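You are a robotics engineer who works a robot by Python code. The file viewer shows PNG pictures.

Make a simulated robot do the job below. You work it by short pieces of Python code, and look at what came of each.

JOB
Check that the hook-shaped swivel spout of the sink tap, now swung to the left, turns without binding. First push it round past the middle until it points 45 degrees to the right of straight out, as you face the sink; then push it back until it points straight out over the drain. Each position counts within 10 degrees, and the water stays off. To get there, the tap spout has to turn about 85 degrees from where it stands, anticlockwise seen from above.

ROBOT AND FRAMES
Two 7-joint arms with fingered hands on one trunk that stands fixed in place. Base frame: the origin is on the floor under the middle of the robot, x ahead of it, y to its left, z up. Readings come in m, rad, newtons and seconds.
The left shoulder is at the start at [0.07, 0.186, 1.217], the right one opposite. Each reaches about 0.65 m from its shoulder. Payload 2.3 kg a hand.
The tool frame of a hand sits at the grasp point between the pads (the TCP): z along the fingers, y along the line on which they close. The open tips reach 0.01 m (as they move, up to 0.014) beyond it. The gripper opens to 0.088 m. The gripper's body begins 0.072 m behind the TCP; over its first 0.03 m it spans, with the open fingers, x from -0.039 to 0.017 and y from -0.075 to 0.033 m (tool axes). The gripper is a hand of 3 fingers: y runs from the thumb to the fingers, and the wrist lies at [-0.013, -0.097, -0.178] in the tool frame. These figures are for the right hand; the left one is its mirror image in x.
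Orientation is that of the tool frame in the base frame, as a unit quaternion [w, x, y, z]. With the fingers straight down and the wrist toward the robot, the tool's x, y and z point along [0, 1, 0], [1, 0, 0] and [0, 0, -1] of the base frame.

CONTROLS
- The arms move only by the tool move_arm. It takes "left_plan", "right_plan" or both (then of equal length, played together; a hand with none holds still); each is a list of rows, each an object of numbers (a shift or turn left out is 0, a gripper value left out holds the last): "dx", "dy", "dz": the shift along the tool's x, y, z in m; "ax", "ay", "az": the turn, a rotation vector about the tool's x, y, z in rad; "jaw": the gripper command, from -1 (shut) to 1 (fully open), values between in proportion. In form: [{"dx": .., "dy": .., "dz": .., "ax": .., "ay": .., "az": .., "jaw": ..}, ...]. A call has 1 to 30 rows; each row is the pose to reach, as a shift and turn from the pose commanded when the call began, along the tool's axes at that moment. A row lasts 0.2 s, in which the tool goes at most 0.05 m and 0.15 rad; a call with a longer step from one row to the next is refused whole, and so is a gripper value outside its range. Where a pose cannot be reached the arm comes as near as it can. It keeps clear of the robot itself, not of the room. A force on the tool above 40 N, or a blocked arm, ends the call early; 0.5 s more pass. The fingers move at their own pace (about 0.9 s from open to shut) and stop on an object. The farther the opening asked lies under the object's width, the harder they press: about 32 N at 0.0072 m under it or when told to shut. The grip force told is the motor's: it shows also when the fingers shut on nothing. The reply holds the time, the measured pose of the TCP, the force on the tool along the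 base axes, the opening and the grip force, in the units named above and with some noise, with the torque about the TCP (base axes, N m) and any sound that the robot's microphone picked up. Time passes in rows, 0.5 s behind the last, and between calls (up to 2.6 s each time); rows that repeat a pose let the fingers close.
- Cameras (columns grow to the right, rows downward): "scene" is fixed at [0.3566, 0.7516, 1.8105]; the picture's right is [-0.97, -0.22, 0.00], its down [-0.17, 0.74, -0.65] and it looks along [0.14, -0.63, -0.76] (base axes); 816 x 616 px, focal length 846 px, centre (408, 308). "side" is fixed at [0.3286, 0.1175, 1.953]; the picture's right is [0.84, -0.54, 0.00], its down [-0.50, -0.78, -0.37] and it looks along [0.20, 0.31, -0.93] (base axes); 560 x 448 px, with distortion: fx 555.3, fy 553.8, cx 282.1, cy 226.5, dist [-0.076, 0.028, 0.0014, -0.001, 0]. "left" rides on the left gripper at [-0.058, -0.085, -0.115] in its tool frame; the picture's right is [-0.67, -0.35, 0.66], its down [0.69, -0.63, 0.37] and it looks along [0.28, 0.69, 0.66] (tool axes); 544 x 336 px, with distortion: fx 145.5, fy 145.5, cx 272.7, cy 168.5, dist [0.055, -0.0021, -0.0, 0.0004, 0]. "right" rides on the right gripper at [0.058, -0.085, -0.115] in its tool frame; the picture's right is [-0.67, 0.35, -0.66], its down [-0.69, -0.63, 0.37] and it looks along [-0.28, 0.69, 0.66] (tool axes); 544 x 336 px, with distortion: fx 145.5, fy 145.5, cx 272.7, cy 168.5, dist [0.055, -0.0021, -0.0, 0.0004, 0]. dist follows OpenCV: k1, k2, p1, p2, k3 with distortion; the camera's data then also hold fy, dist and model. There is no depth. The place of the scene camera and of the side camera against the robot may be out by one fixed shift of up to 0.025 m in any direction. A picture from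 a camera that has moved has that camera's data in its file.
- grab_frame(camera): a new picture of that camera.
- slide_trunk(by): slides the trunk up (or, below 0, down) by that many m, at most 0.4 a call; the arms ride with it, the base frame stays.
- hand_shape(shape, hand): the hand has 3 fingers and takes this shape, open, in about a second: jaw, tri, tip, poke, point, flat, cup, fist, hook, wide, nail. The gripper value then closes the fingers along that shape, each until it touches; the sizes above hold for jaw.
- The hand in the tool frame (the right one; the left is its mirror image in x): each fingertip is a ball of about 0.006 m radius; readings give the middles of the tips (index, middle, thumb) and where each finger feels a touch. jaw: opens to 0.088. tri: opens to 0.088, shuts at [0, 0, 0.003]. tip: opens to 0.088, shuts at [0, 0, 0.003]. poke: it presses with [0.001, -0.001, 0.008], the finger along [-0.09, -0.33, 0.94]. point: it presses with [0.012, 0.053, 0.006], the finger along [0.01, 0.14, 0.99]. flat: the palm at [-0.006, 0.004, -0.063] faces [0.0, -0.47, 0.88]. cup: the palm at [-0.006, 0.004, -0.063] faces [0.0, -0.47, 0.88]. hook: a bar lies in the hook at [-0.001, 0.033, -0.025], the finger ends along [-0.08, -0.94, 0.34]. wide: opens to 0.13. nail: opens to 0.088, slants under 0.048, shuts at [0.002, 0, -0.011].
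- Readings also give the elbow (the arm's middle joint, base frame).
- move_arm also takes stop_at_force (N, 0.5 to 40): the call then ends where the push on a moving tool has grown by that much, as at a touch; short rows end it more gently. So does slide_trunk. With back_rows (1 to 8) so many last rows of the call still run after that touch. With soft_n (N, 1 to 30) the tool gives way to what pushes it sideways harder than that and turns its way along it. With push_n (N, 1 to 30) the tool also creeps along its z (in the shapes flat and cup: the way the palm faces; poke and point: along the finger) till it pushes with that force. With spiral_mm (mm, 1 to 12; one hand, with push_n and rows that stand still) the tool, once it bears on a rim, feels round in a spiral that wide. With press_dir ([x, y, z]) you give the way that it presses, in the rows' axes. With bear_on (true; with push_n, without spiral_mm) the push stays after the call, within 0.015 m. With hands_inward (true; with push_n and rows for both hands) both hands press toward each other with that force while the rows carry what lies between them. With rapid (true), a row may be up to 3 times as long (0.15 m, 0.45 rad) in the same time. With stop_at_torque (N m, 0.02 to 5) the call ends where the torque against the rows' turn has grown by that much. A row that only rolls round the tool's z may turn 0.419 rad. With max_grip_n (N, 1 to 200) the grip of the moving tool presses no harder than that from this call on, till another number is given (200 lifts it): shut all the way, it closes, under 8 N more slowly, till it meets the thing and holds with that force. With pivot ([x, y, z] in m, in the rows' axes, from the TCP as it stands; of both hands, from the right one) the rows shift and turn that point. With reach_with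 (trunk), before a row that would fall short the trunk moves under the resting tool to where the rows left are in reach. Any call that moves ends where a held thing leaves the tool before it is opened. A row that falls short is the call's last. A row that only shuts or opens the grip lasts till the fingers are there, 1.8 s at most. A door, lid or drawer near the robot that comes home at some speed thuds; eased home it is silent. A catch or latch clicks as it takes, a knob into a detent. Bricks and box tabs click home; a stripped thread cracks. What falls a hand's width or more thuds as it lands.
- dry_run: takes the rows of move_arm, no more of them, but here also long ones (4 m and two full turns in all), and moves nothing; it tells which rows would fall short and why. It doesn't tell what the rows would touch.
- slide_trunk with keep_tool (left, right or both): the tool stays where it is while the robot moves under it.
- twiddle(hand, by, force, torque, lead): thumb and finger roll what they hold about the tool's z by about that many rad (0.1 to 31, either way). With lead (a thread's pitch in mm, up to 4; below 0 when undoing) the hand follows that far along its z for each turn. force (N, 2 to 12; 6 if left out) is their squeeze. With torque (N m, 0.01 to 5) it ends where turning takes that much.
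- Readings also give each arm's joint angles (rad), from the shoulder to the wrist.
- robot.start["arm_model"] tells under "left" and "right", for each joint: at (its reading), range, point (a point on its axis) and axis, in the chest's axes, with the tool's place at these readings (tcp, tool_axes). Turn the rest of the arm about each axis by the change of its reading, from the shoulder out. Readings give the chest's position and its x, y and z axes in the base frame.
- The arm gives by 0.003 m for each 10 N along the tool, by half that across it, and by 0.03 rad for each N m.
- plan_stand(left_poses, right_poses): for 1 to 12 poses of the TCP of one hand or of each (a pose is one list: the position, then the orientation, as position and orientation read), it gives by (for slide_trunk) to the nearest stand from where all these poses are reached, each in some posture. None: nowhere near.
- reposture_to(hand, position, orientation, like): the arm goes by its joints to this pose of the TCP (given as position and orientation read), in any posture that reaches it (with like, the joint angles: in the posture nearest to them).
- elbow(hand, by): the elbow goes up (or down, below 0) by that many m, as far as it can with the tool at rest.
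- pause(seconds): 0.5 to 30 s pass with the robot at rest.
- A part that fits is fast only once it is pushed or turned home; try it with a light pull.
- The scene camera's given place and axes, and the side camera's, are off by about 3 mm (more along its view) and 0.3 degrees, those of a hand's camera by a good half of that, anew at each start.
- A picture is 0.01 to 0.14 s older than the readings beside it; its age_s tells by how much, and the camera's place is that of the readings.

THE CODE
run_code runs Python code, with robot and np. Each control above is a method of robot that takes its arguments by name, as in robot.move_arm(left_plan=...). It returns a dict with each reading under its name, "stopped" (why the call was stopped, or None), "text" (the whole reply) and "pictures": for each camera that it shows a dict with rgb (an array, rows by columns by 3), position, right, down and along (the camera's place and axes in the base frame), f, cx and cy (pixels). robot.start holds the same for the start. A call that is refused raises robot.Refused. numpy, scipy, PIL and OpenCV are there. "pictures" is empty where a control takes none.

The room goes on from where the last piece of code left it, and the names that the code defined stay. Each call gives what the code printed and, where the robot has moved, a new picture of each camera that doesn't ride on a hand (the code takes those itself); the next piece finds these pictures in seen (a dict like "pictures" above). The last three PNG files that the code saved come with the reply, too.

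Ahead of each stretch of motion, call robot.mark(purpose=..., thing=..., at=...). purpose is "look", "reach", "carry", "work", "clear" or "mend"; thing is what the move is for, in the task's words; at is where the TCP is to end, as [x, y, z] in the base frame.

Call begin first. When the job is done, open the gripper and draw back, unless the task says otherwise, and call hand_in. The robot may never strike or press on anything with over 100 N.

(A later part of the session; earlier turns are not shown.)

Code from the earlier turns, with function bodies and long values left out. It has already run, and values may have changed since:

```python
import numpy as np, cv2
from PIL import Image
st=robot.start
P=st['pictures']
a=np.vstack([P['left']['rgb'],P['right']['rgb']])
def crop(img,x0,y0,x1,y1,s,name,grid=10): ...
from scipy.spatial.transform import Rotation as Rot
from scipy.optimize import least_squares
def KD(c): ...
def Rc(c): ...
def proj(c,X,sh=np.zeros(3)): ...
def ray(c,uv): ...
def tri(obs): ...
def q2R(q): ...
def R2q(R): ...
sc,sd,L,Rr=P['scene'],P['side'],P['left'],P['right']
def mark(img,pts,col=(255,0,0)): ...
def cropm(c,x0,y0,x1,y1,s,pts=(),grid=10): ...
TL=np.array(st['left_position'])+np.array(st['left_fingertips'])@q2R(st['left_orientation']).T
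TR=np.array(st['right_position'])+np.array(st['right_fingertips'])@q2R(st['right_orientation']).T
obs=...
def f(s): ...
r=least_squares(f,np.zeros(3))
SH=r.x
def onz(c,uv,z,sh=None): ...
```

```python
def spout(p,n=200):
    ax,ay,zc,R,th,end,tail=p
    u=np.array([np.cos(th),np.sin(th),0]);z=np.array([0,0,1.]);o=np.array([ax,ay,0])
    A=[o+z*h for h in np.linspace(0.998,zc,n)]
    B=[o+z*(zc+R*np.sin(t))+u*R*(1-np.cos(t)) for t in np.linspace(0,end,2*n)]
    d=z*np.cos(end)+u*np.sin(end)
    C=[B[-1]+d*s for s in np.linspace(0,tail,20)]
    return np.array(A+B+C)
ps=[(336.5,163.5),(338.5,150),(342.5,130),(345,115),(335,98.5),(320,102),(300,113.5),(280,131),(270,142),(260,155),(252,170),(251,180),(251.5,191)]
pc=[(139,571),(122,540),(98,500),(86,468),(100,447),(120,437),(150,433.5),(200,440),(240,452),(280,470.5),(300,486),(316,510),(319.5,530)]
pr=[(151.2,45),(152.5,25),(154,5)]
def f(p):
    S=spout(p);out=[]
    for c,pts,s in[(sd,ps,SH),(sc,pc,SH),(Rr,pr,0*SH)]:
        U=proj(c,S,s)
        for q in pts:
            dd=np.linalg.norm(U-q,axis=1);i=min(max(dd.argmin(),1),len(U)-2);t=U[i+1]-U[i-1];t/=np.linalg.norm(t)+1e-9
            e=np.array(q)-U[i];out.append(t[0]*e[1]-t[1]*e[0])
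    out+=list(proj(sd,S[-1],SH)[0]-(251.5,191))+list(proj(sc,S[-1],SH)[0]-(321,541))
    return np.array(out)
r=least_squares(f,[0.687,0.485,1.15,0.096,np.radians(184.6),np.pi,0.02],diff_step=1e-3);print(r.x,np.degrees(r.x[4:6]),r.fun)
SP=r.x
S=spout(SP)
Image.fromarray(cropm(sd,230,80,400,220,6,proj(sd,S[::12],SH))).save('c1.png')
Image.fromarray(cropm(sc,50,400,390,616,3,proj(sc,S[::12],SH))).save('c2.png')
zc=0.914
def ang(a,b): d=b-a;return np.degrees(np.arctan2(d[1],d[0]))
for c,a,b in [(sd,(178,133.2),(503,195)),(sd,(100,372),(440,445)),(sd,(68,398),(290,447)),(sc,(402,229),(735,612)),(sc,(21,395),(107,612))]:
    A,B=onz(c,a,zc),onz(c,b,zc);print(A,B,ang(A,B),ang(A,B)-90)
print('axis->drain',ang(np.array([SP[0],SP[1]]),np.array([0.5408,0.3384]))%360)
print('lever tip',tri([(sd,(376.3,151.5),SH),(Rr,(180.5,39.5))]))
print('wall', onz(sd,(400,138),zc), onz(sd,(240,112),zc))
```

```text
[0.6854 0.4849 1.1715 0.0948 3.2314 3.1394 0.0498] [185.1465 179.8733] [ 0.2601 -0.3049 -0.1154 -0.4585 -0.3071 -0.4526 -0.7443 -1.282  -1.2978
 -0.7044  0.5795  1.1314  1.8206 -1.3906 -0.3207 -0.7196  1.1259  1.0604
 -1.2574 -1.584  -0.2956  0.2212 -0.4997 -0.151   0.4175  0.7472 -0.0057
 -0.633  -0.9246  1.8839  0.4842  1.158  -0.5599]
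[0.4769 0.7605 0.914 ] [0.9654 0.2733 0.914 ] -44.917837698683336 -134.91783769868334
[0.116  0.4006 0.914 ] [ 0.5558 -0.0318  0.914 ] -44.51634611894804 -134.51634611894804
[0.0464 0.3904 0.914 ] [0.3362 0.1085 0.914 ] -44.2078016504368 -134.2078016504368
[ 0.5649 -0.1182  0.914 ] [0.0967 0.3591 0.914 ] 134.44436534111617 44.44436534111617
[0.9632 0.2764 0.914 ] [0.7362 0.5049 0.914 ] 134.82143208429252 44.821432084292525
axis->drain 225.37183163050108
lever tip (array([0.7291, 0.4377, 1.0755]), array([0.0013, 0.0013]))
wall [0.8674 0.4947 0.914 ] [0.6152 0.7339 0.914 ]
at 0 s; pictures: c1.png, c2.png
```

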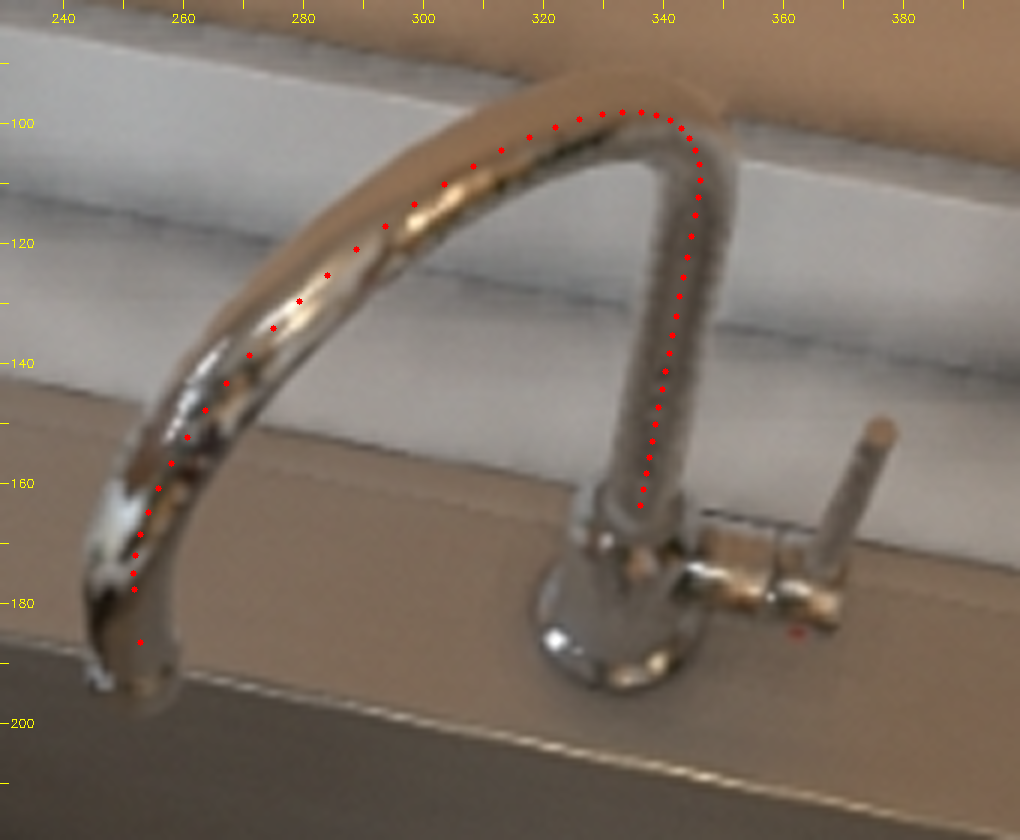

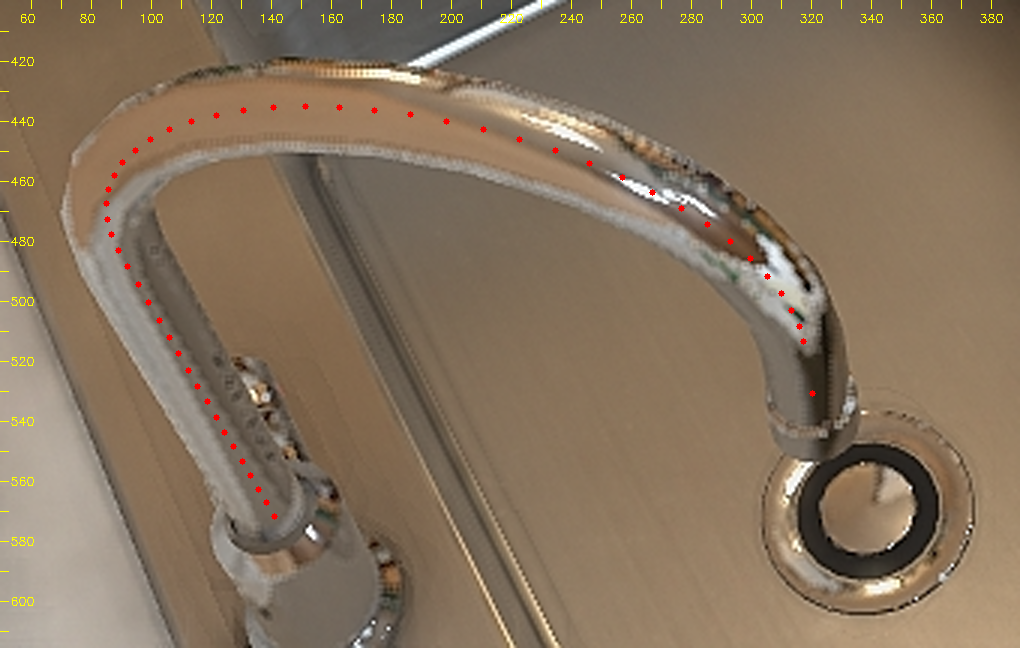

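```python
from scipy.spatial.transform import Slerp
AX=np.array([SP[0],SP[1],0]);ZC=SP[2];RA=SP[3];Z=np.array([0,0,1.])
TH0=np.degrees(SP[4]);THS=225.3
def frame(th,beta,delta):
    th,b,d=np.radians([th,beta,delta]);u=np.array([np.cos(th),np.sin(th),0])
    p=AX+u*RA*(1+np.cos(b))+Z*(ZC+RA*np.sin(b))
    x=-u*np.sin(b)+Z*np.cos(b);z=-u*np.cos(b)-Z*np.sin(b);y=np.cross(z,x)
    z2=z*np.cos(d)+y*np.sin(d);y2=y*np.cos(d)-z*np.sin(d)
    return p,np.array([x,y2,z2]).T
cmd=[np.array(st['left_position']),q2R(st['left_orientation'])]
def rows(poses,jaw=None,base=None):
    p0,R0=base or cmd;out=[]
    for i,(p,R) in enumerate(poses):
        d=R0.T@(p-p0);a=Rot.from_matrix(R0.T@R).as_rotvec()
        r=dict(dx=d[0],dy=d[1],dz=d[2],ax=a[0],ay=a[1],az=a[2]);r={k:float(v) for k,v in r.items()}
        if jaw is not None: r['jaw']=float(jaw[i] if np.ndim(jaw) else jaw)
        out.append(r)
    return out
def interp(a,b,ss):
    sl=Slerp([0,1],Rot.from_matrix([a[1],b[1]]))
    return [(a[0]+(b[0]-a[0])*s,sl(s).as_matrix()) for s in ss]
SHO=np.array([0.07,0.1855,1.217])
def wd(p,R): return np.linalg.norm(p+R@np.array([0.013,-0.097,-0.178])-SHO)
for beta in (0,10,20):
  for d1 in (30,35,40,45):
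    print(beta,d1,[round(wd(*frame(th,beta,np.interp(th,[185,270],[-22,d1]))),3) for th in (185,205,225,245,260,270,273)])
for beta,d1 in ((10,35),(10,42)):
    arc=[frame(th,beta,np.interp(th,[185,270],[-22,d1])) for th in np.linspace(185,272,12)]
    pre=(arc[0][0]-0.06*arc[0][1][:,2],arc[0][1])
    path=interp(cmd,pre,np.linspace(0,1,9)[1:])+arc
    print(robot.dry_run(left_plan=rows(path))['text'])
```

```text
0 30 [np.float64(0.367), np.float64(0.314), np.float64(0.309), np.float64(0.352), np.float64(0.404), np.float64(0.444), np.float64(0.459)]
0 35 [np.float64(0.367), np.float64(0.316), np.float64(0.311), np.float64(0.35), np.float64(0.399), np.float64(0.435), np.float64(0.45)]
0 40 [np.float64(0.367), np.float64(0.319), np.float64(0.313), np.float64(0.349), np.float64(0.395), np.float64(0.429), np.float64(0.443)]
0 45 [np.float64(0.367), np.float64(0.321), np.float64(0.315), np.float64(0.349), np.float64(0.392), np.float64(0.425), np.float64(0.437)]
10 30 [np.float64(0.37), np.float64(0.319), np.float64(0.314), np.float64(0.354), np.float64(0.404), np.float64(0.442), np.float64(0.458)]
10 35 [np.float64(0.37), np.float64(0.322), np.float64(0.315), np.float64(0.352), np.float64(0.399), np.float64(0.435), np.float64(0.449)]
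10 40 [np.float64(0.37), np.float64(0.324), np.float64(0.317), np.float64(0.351), np.float64(0.395), np.float64(0.429), np.float64(0.442)]
10 45 [np.float64(0.37), np.float64(0.326), np.float64(0.32), np.float64(0.351), np.float64(0.393), np.float64(0.425), np.float64(0.436)]
20 30 [np.float64(0.387), np.float64(0.34), np.float64(0.332), np.float64(0.365), np.float64(0.41), np.float64(0.444), np.float64(0.459)]
20 35 [np.float64(0.387), np.float64(0.342), np.float64(0.333), np.float64(0.363), np.float64(0.404), np.float64(0.436), np.float64(0.45)]
20 40 [np.float64(0.387), np.float64(0.344), np.float64(0.335), np.float64(0.362), np.float64(0.4), np.float64(0.43), np.float64(0.443)]
20 45 [np.float64(0.387), np.float64(0.346), np.float64(0.337), np.float64(0.361), np.float64(0.397), np.float64(0.427), np.float64(0.437)]
left hand would fall short: row 20 (row 20: the arm is stretched; short by 0.006 m and 0.017 rad; another posture of the arm reaches the last pose; with reach_with the robot looks for a place from which the rows are in reach)
left fingertips at the last pose, as now bent (base frame): [[0.733, 0.271, 1.189], [0.734, 0.274, 1.203], [0.649, 0.324, 1.184]]
every row is in reach
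left fingertips at the last pose, as now bent (base frame): [[0.73, 0.266, 1.19], [0.731, 0.269, 1.204], [0.653, 0.329, 1.183]]
at 0 s; pictures: scene, side
```

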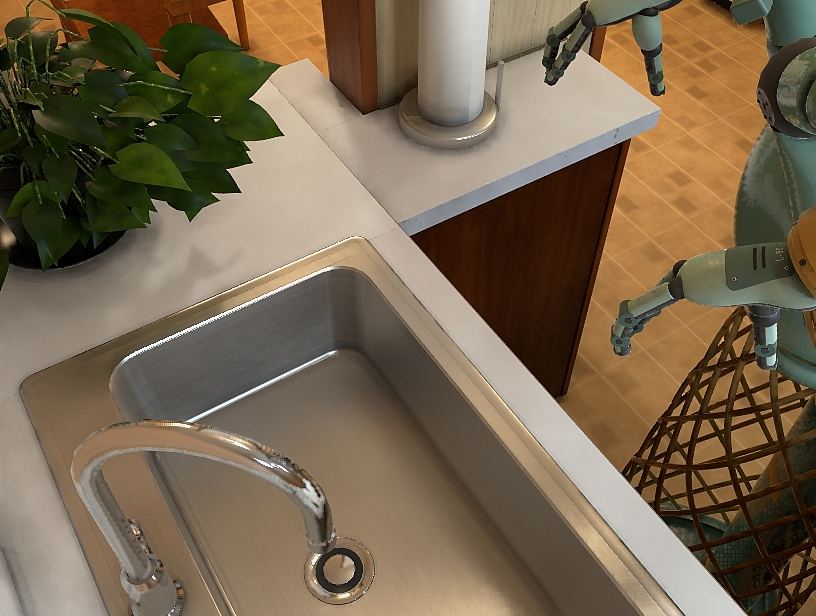

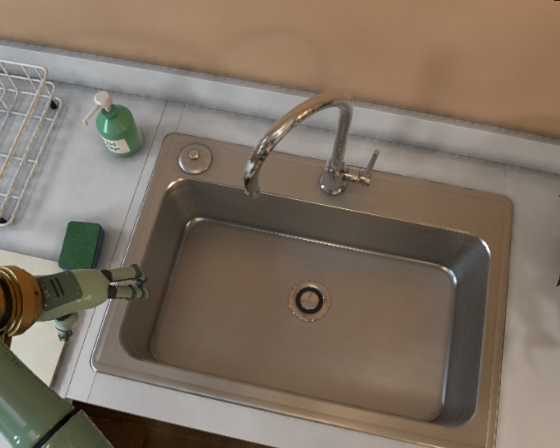

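```python
BETA=10
def dl(th): return np.interp(th,[185,270],[-20,40])
def hand_at(th,side,gap=0.0,inn=0.005):
    # side -1: thumb behind the tube; +1: fingers ahead of it
    p,R=frame(th,BETA,dl(th));_,R0=frame(th,BETA,0)
    tip=p+side*(0.0173+gap)*R0[:,1]+inn*R0[:,2]
    return tip-R@np.array([0,side*0.028,0.002]),R
pT,RT=frame(TH0,BETA,dl(TH0))
pre=(pT-0.05*RT[:,2],RT)
def ease(n,a=0.25):
    t=(np.arange(n)+.5)/n;v=np.minimum(1,np.minimum(t,1-t)/a);v=np.maximum(v,0.15);return np.cumsum(v)/v.sum()
ss=ease(17,0.2)
path=interp(cmd,pre,ss)
jw=1-ss
S=spout(SP)
for (p,R),j in zip(path,jw):
    h=0.006+0.022*(j+1)
    T=p+np.array([[0,h,0.003],[0,-h,0.003],[0,0.05,-0.03]])@R.T
    print(np.round(min(np.linalg.norm(S-t,axis=1).min() for t in T),3),end=' ')
rw=rows(path,jw)
print(robot.dry_run(left_plan=rw)['text'])
robot.mark(purpose='reach',thing='tap spout',at=[float(v) for v in pre[0]])
res=robot.move_arm(left_plan=rw);print(res['text'])
cmd=list(path[-1]);print(cmd[0],R2q(cmd[1]))
lp=robot.grab_frame(camera='left')['pictures']['left']
Image.fromarray(cropm(lp,0,0,544,336,3,proj(lp,S[::15]),grid=20)).save('c1.png')
```

```text
0.264 0.258 0.246 0.231 0.216 0.2 0.185 0.17 0.154 0.139 0.123 0.107 0.091 0.075 0.064 0.057 0.055 every row is in reach
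left fingertips at the last pose, as now bent (base frame): [[0.473, 0.402, 1.189], [0.477, 0.402, 1.203], [0.432, 0.491, 1.2]]
clock: 4.4
left_position: [0.4518, 0.4452, 1.1983]
left_orientation: [-0.16, 0.748, 0.147, 0.627]
left_ft_force: [-0.2, 0.1, 0.0]
left_moment: [0.05, 0.02, 0.05]
left_finger_gap: 0.0437
left_finger_force: 0.0
left_shape: jaw
left_fingertips: [[-0.0047, 0.0281, 0.0033], [0.0094, 0.0281, 0.004], [-0.0001, -0.0279, 0.0027]]
left_joint angles: [2.222, 0.255, -1.196, 1.705, -0.941, 1.731, -0.527]
left_elbow: [0.2436, 0.2647, 1.3405]
right_position: [0.3266, 0.0483, 1.3222]
right_orientation: [0.001, 0.708, 0.706, -0.001]
right_ft_force: [-1.0, -0.7, -0.5]
right_moment: [-0.03, -0.01, 0.02]
right_finger_gap: 0.0875
right_finger_force: 0.0
right_shape: jaw
right_fingertips: [[0.0051, 0.0488, 0.002], [-0.0089, 0.0503, 0.0027], [0.0002, -0.0505, 0.0007]]
right_joint angles: [2.527, -0.031, 1.754, 1.197, 1.803, 1.838, -1.852]
right_elbow: [0.1984, -0.1573, 1.4055]
left joints allow a turn about the tool's z of: [2.443, -6.283]
trunk travel left (down, up): [-0.775, 0.065]
chest position: [0.0054, 0.0034, 1.2188]
chest axes: [[1.0, 0.0, -0.0041], [0.0, 1.0, -0.0029], [0.0041, 0.0029, 1.0]]
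[0.4535 0.4469 1.1962] [np.float64(-0.16063298332231563), np.float64(0.748779745383986), np.float64(0.1448113283835773), np.float64(0.6265425897283038)]
at 4 s; pictures: scene, side, c1.png
```

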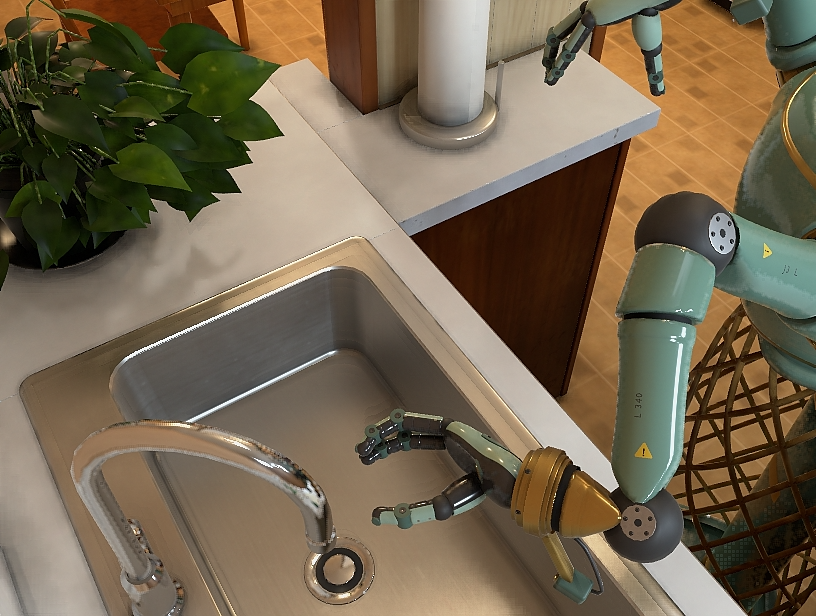

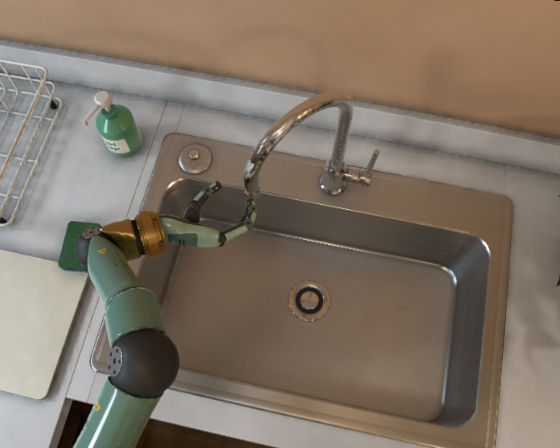

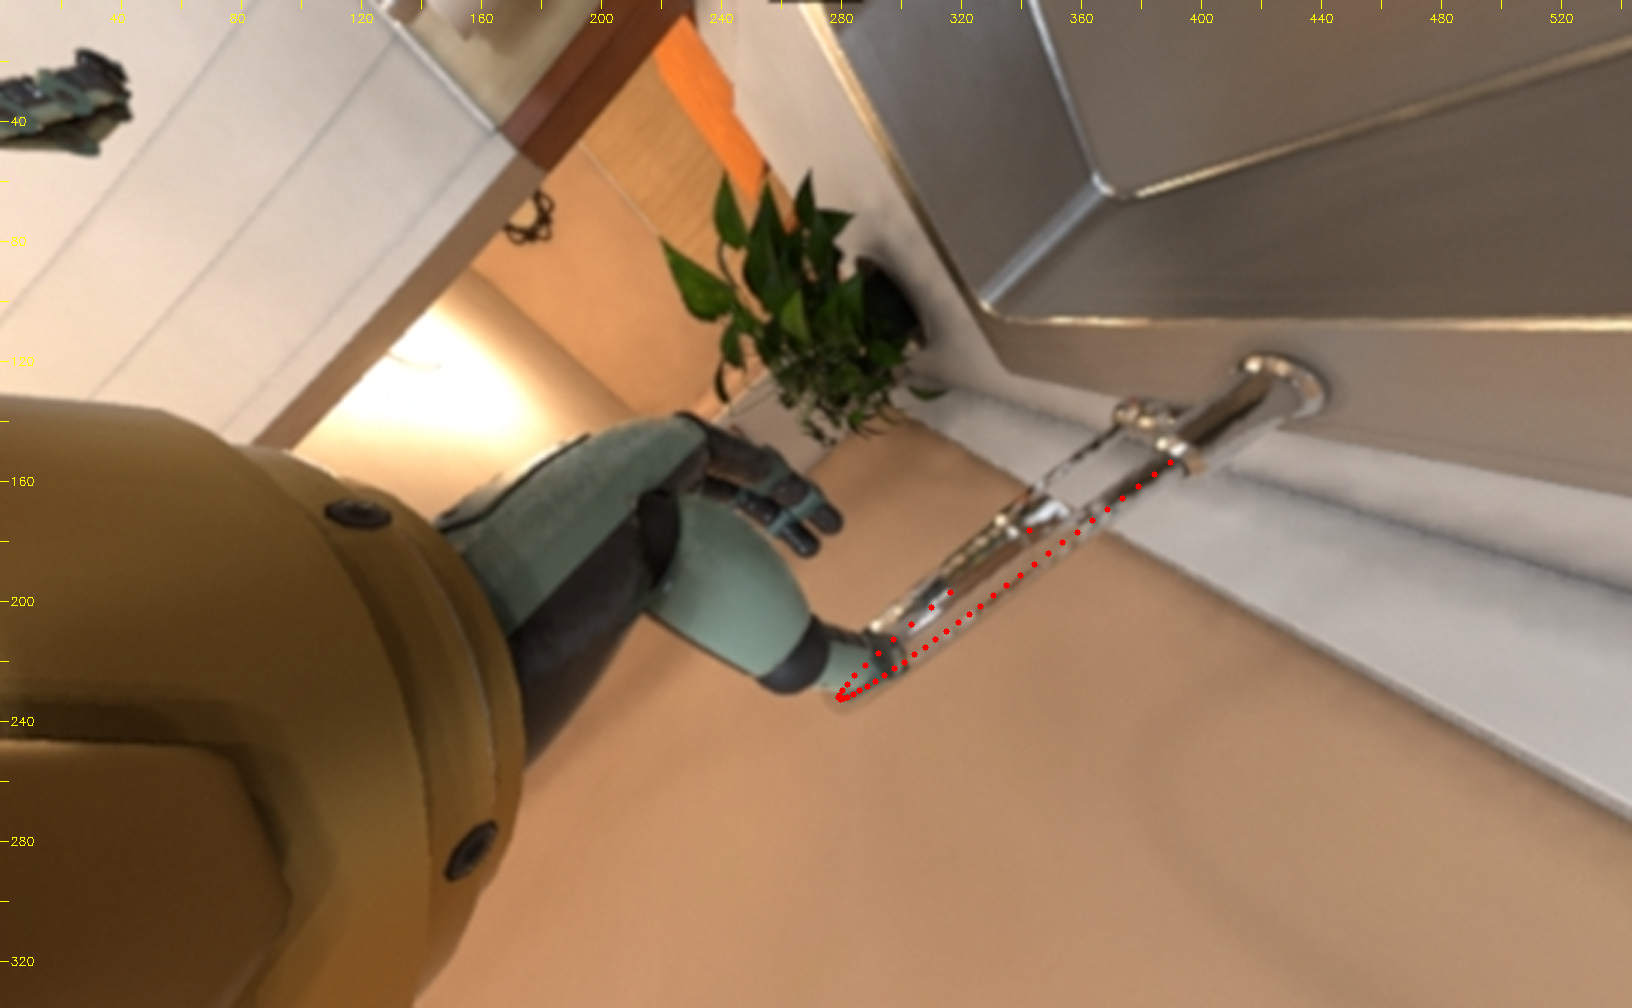

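```python
def tips(r): return np.array(r['left_position'])+np.array(r['left_fingertips'])@q2R(r['left_orientation']).T
T=tips(res);print(T)
a=cropm(seen['scene'],280,390,480,570,5,np.vstack([proj(sc,T,SH),proj(sc,S[::15],SH)]))
b=cropm(seen['side'],170,150,290,258,8,np.vstack([proj(sd,T,SH),proj(sd,S[::15],SH)]))
Image.fromarray(a).save('c1.png');Image.fromarray(b).save('c2.png')
pin=hand_at(TH0,-1,gap=0.006)
arc=[hand_at(th,-1) for th in np.linspace(TH0+1,270.5,22)]
back=[hand_at(th,1) for th in np.linspace(270.5,225,5)]
print(pin[0],arc[0][0],arc[-1][0],back[0][0],[round(wd(*a),3) for a in (arc[-1],back[0])])
print(robot.dry_run(left_plan=rows([pin]+arc+back))['text'])
```

```text
[[0.4658 0.4211 1.1916]
 [0.4688 0.4216 1.2054]
 [0.4425 0.4716 1.1993]]
[0.5108 0.4654 1.1858] [0.5115 0.4563 1.1859] [0.69   0.2825 1.1905] [0.6814 0.3179 1.1843] [np.float64(0.433), np.float64(0.428)]
every row is in reach
left fingertips at the last pose, as now bent (base frame): [[0.567, 0.342, 1.183], [0.569, 0.344, 1.197], [0.534, 0.387, 1.187]]
at 4 s; pictures: scene, side, c1.png, c2.png
```

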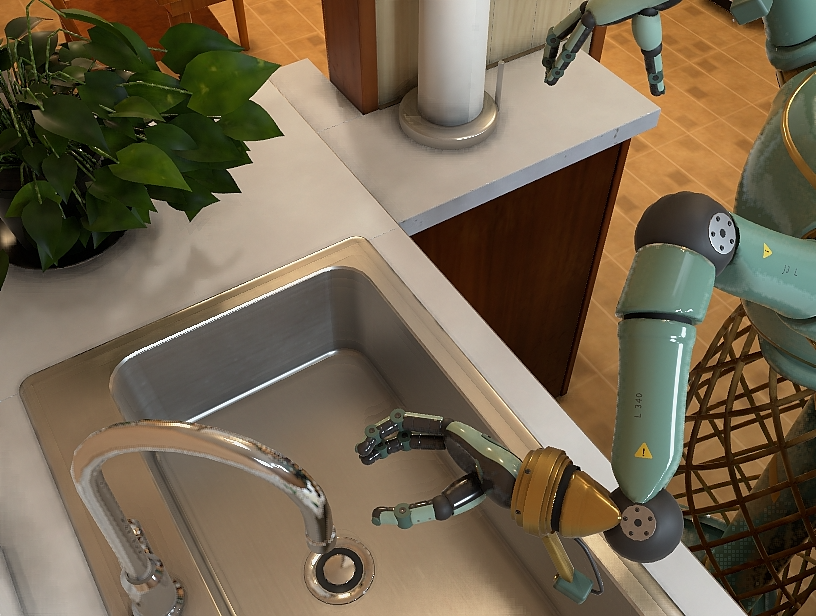

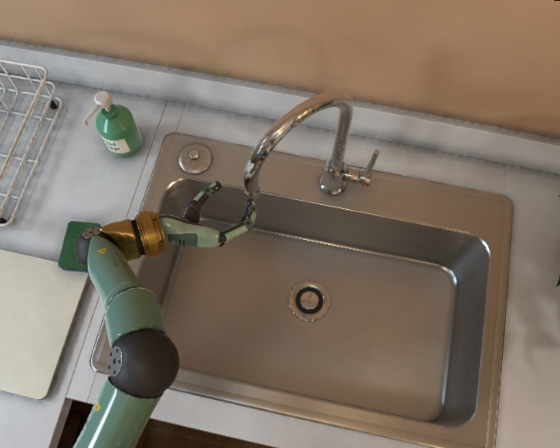

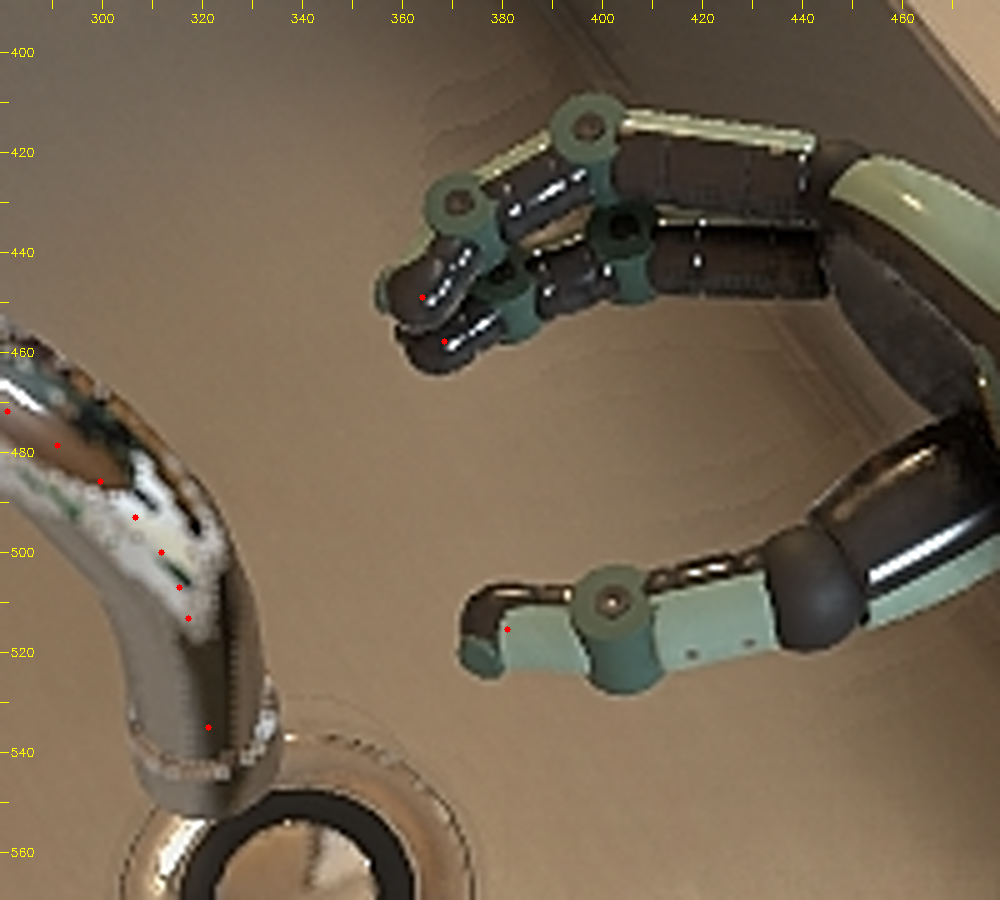

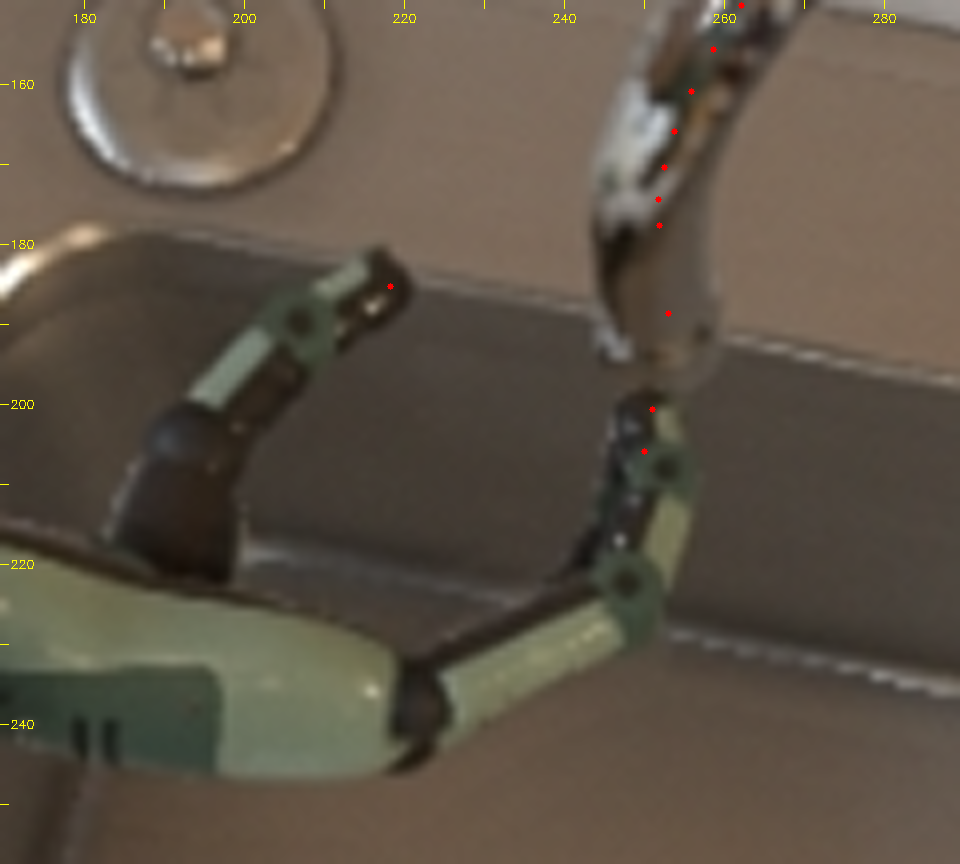

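```python
ins=interp(cmd,pin,[0.15,0.42,0.7,0.9,1.0])
robot.mark(purpose='reach',thing='tap spout',at=[float(v) for v in pin[0]])
res=robot.move_arm(left_plan=rows(ins));cmd=list(ins[-1])
print(res['stopped'],res['left_position'],res['left_ft_force'])
if res['stopped'] is None and np.linalg.norm(res['left_ft_force'])<4:
    arc=[hand_at(th,-1) for th in np.linspace(TH0,270.8,28)]
    robot.mark(purpose='work',thing='tap spout',at=[float(v) for v in arc[-1][0]])
    res=robot.move_arm(left_plan=rows(arc),stop_at_force=15);cmd=list(arc[-1])
print(res['text']);print(cmd[0],R2q(cmd[1]))
```

```text
None [0.5105, 0.4662, 1.1869] [-0.2, 0.7, 0.6]
clock: 17.8
left_position: [0.6916, 0.2825, 1.192]
left_orientation: [-0.247, 0.662, 0.358, 0.611]
left_ft_force: [-0.1, -0.1, -0.1]
left_moment: [0.01, -0.02, -0.04]
left_finger_gap: 0.0448
left_finger_force: 0.1
left_shape: jaw
left_fingertips: [[-0.0047, 0.0281, 0.0033], [0.0094, 0.0281, 0.004], [-0.0005, -0.0296, 0.0036]]
left_touch: [-, -, [0.0001, -0.023, 0.0042]]
left_joint angles: [1.789, -0.218, -0.883, 0.716, 0.414, 0.216, -0.894]
left_elbow: [0.2942, 0.1564, 1.2529]
right_position: [0.3265, 0.0483, 1.3221]
right_orientation: [0.001, 0.708, 0.706, -0.001]
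right_ft_force: [0.1, 0.1, -0.7]
right_moment: [0.01, 0.02, -0.02]
right_finger_gap: 0.0875
right_finger_force: 0.2
right_shape: jaw
right_fingertips: [[0.0051, 0.0488, 0.002], [-0.0089, 0.0503, 0.0027], [0.0002, -0.0505, 0.0007]]
right_joint angles: [2.529, -0.038, 1.756, 1.199, 1.805, 1.838, -1.845]
right_elbow: [0.1979, -0.1565, 1.4069]
left joints allow a turn about the tool's z of: [0.349, -0.524]
trunk travel left (down, up): [-0.775, 0.065]
chest position: [0.0063, 0.0027, 1.2189]
chest axes: [[1.0, 0.0, -0.0052], [0.0, 1.0, -0.0016], [0.0052, 0.0016, 1.0]]
[0.6911 0.2825 1.1905] [np.float64(-0.24611400043459458), np.float64(0.6619785836445206), np.float64(0.35818356407816776), np.float64(0.6106691313717567)]
at 18 s; pictures: scene, side
```

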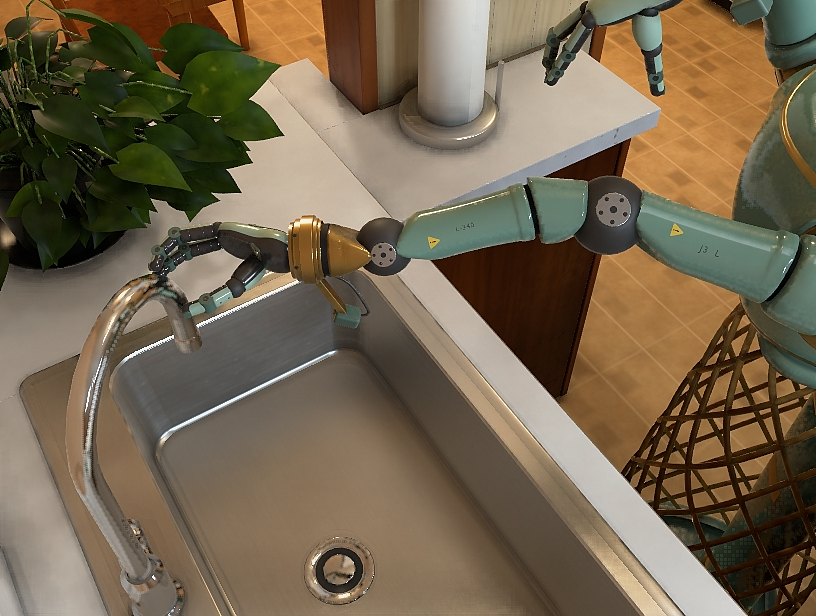

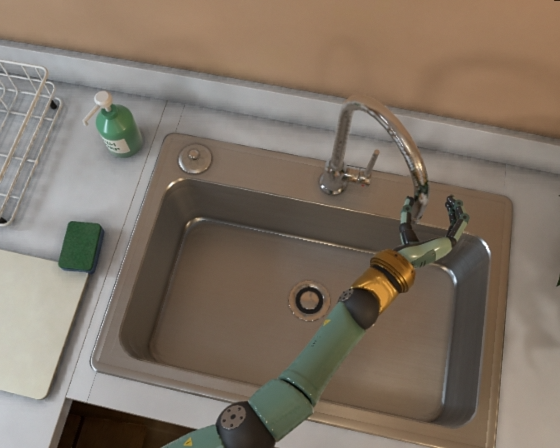

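```python
def Sat(th):
    p=SP.copy();p[4]=np.radians(th);return spout(p)
S=Sat(270.3)
Image.fromarray(cropm(seen['scene'],50,250,250,520,4,proj(sc,S[::15],SH))).save('c1.png')
Image.fromarray(cropm(seen['side'],310,85,480,240,6,proj(sd,S[::15],SH))).save('c2.png')
for th in (265,268,270.3,273): print(th,proj(sc,Sat(th)[-1],SH),proj(sd,Sat(th)[-1],SH))
print(tips(res))
```

```text
265 [[205.9711 347.0192]] [[402.7052 220.6631]]
268 [[196.9044 344.8126]] [[407.852 217.845]]
270.3 [[189.8318 343.3943]] [[411.6521 215.5188]]
273 [[181.405  342.0329]] [[415.9418 212.6124]]
[[0.7155 0.2667 1.19  ]
 [0.7159 0.2697 1.2038]
 [0.6709 0.3036 1.1878]]
at 18 s; pictures: c1.png, c2.png
```

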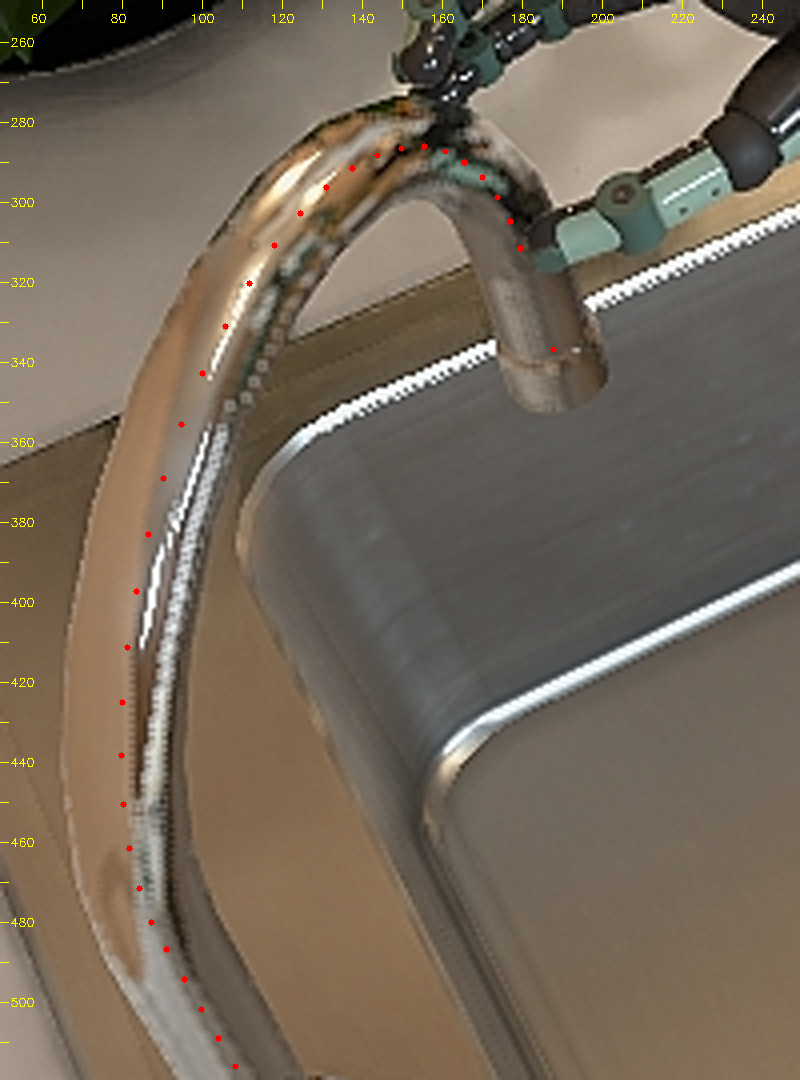

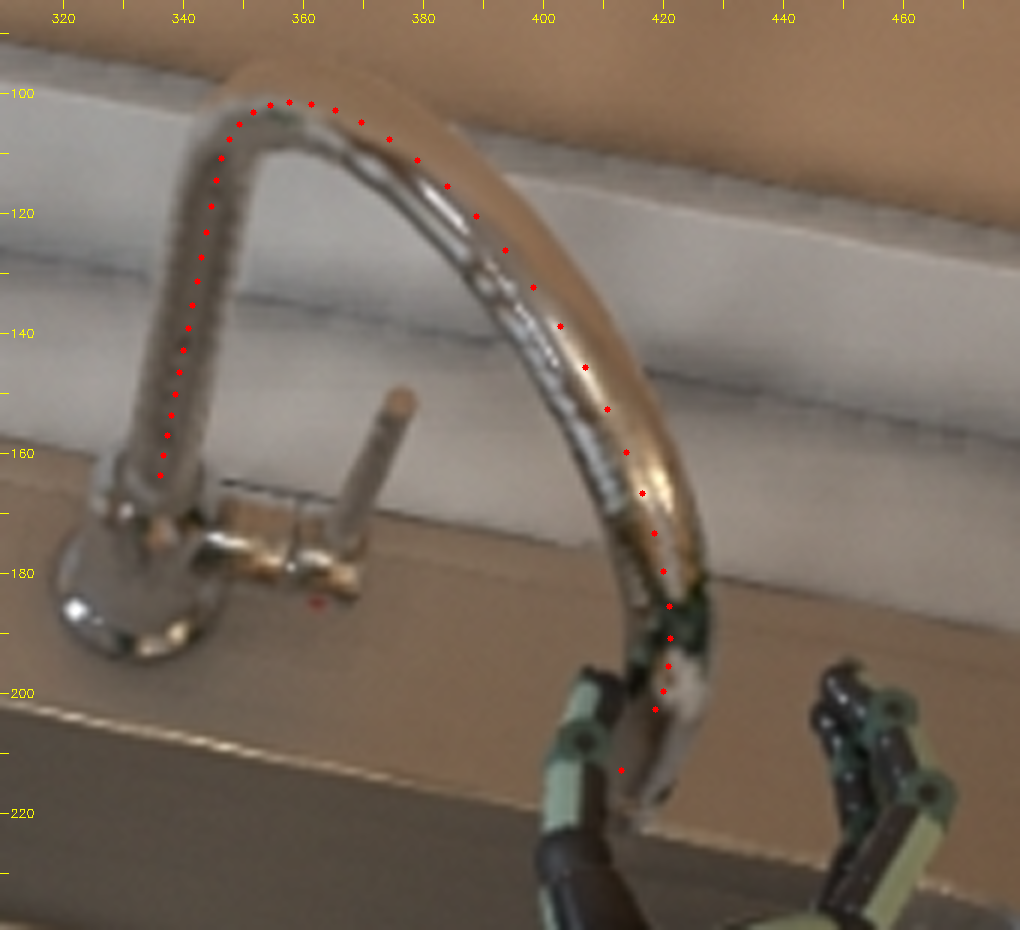

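```python
sw=interp(cmd,hand_at(270.6,1,gap=0.004,inn=0.004),[0.2,0.55,0.85,1.0])
ths=272+(225.0-272)*ease(17,0.25)
bk=[hand_at(th,1,inn=0.004) for th in ths]
rw=rows(sw+bk)
d=robot.dry_run(left_plan=rw)['text'];print(d)
if d.startswith('every row'):
    robot.mark(purpose='work',thing='tap spout',at=[float(v) for v in bk[-1][0]])
    res=robot.move_arm(left_plan=rw);cmd=list(bk[-1])
    print(res['text']);print(cmd[0],R2q(cmd[1]))
```

```text
every row is in reach
left fingertips at the last pose, as now bent (base frame): [[0.566, 0.341, 1.183], [0.568, 0.343, 1.197], [0.532, 0.387, 1.187]]
clock: 22.3
left_position: [0.5471, 0.3634, 1.1886]
left_orientation: [-0.196, 0.721, 0.251, 0.615]
left_ft_force: [-0.2, -1.1, 0.2]
left_moment: [0.0, -0.05, 0.0]
left_finger_gap: 0.0443
left_finger_force: 0.0
left_shape: jaw
left_fingertips: [[-0.0047, 0.0281, 0.0033], [0.0094, 0.0281, 0.004], [-0.001, -0.029, 0.002]]
left_touch: [[-0.0048, 0.0231, 0.0026], -, -]
left_joint angles: [2.34, 0.002, -0.684, 1.785, -0.586, 1.108, -0.684]
left_elbow: [0.2458, 0.2007, 1.3645]
right_position: [0.3266, 0.0482, 1.3221]
right_orientation: [0.001, 0.708, 0.706, -0.001]
right_ft_force: [-0.6, 0.4, -0.1]
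right_moment: [-0.03, -0.03, -0.02]
right_finger_gap: 0.0875
right_finger_force: 0.0
right_shape: jaw
right_fingertips: [[0.0051, 0.0488, 0.002], [-0.0089, 0.0503, 0.0027], [0.0002, -0.0505, 0.0007]]
right_joint angles: [2.531, -0.038, 1.756, 1.192, 1.803, 1.84, -1.85]
right_elbow: [0.1956, -0.1552, 1.4034]
left joints allow a turn about the tool's z of: [1.396, -6.283]
trunk travel left (down, up): [-0.775, 0.065]
chest position: [0.006, 0.0016, 1.218]
chest axes: [[1.0, 0.0, -0.0048], [0.0, 1.0, -0.0019], [0.0048, 0.0019, 1.0]]
[0.549  0.3636 1.1869] [np.float64(-0.19453070727333346), np.float64(0.7235687292249597), np.float64(0.24975401675420175), np.float64(0.6133751129045386)]
at 22 s; pictures: scene, side
```

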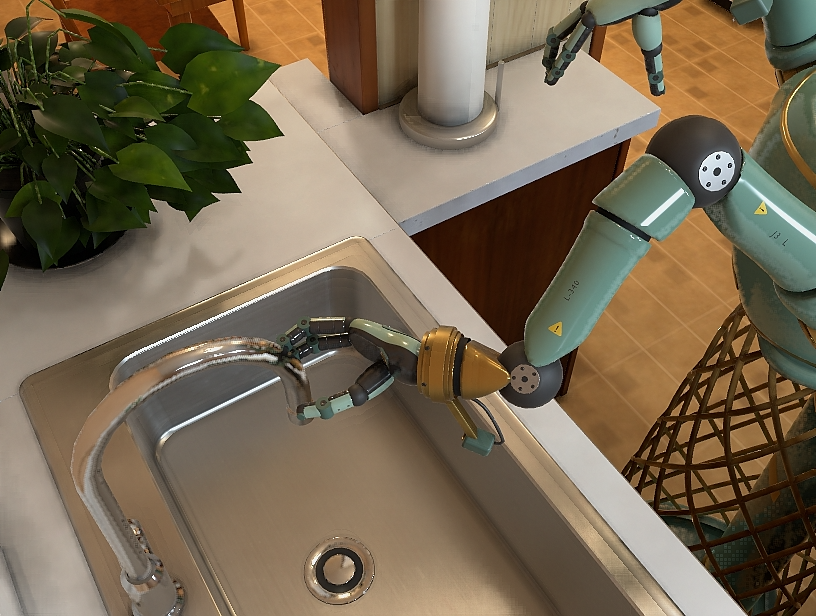

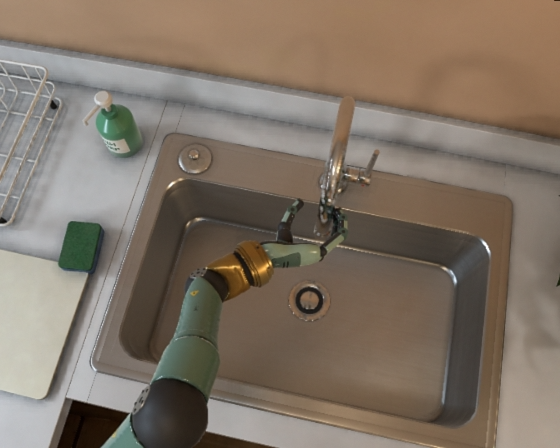

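```python
S=Sat(225.3)
Image.fromarray(cropm(seen['scene'],60,300,380,520,4,proj(sc,S[::15],SH))).save('c1.png')
Image.fromarray(cropm(seen['side'],270,85,400,255,6,proj(sd,S[::15],SH))).save('c2.png')
for th in (221,225.3,229): print(th,proj(sc,Sat(th)[-1],SH),proj(sd,Sat(th)[-1],SH))
p0,R0=cmd
ss=ease(9,0.35)
out=[(p0+R0@np.array([0,0.006*min(1,(i+1)/2),-0.13*s])+Z*0.03*s*s,R0) for i,s in enumerate(ss)]
jo=np.minimum(1,(np.arange(9)+1)/4)
print(out[-1][0],robot.dry_run(left_plan=rows(out,jo))['text'])
```

```text
221 [[307.9923 424.4632]] [[314.0548 229.1033]]
225.3 [[301.3589 413.3434]] [[322.8817 231.1423]]
229 [[294.9531 404.3533]] [[330.5895 232.4049]]
[0.4499 0.2824 1.2394] every row is in reach
left fingertips at the last pose, as now bent (base frame): [[0.467, 0.26, 1.236], [0.469, 0.262, 1.249], [0.433, 0.305, 1.239]]
at 22 s; pictures: scene, side, c1.png, c2.png
```

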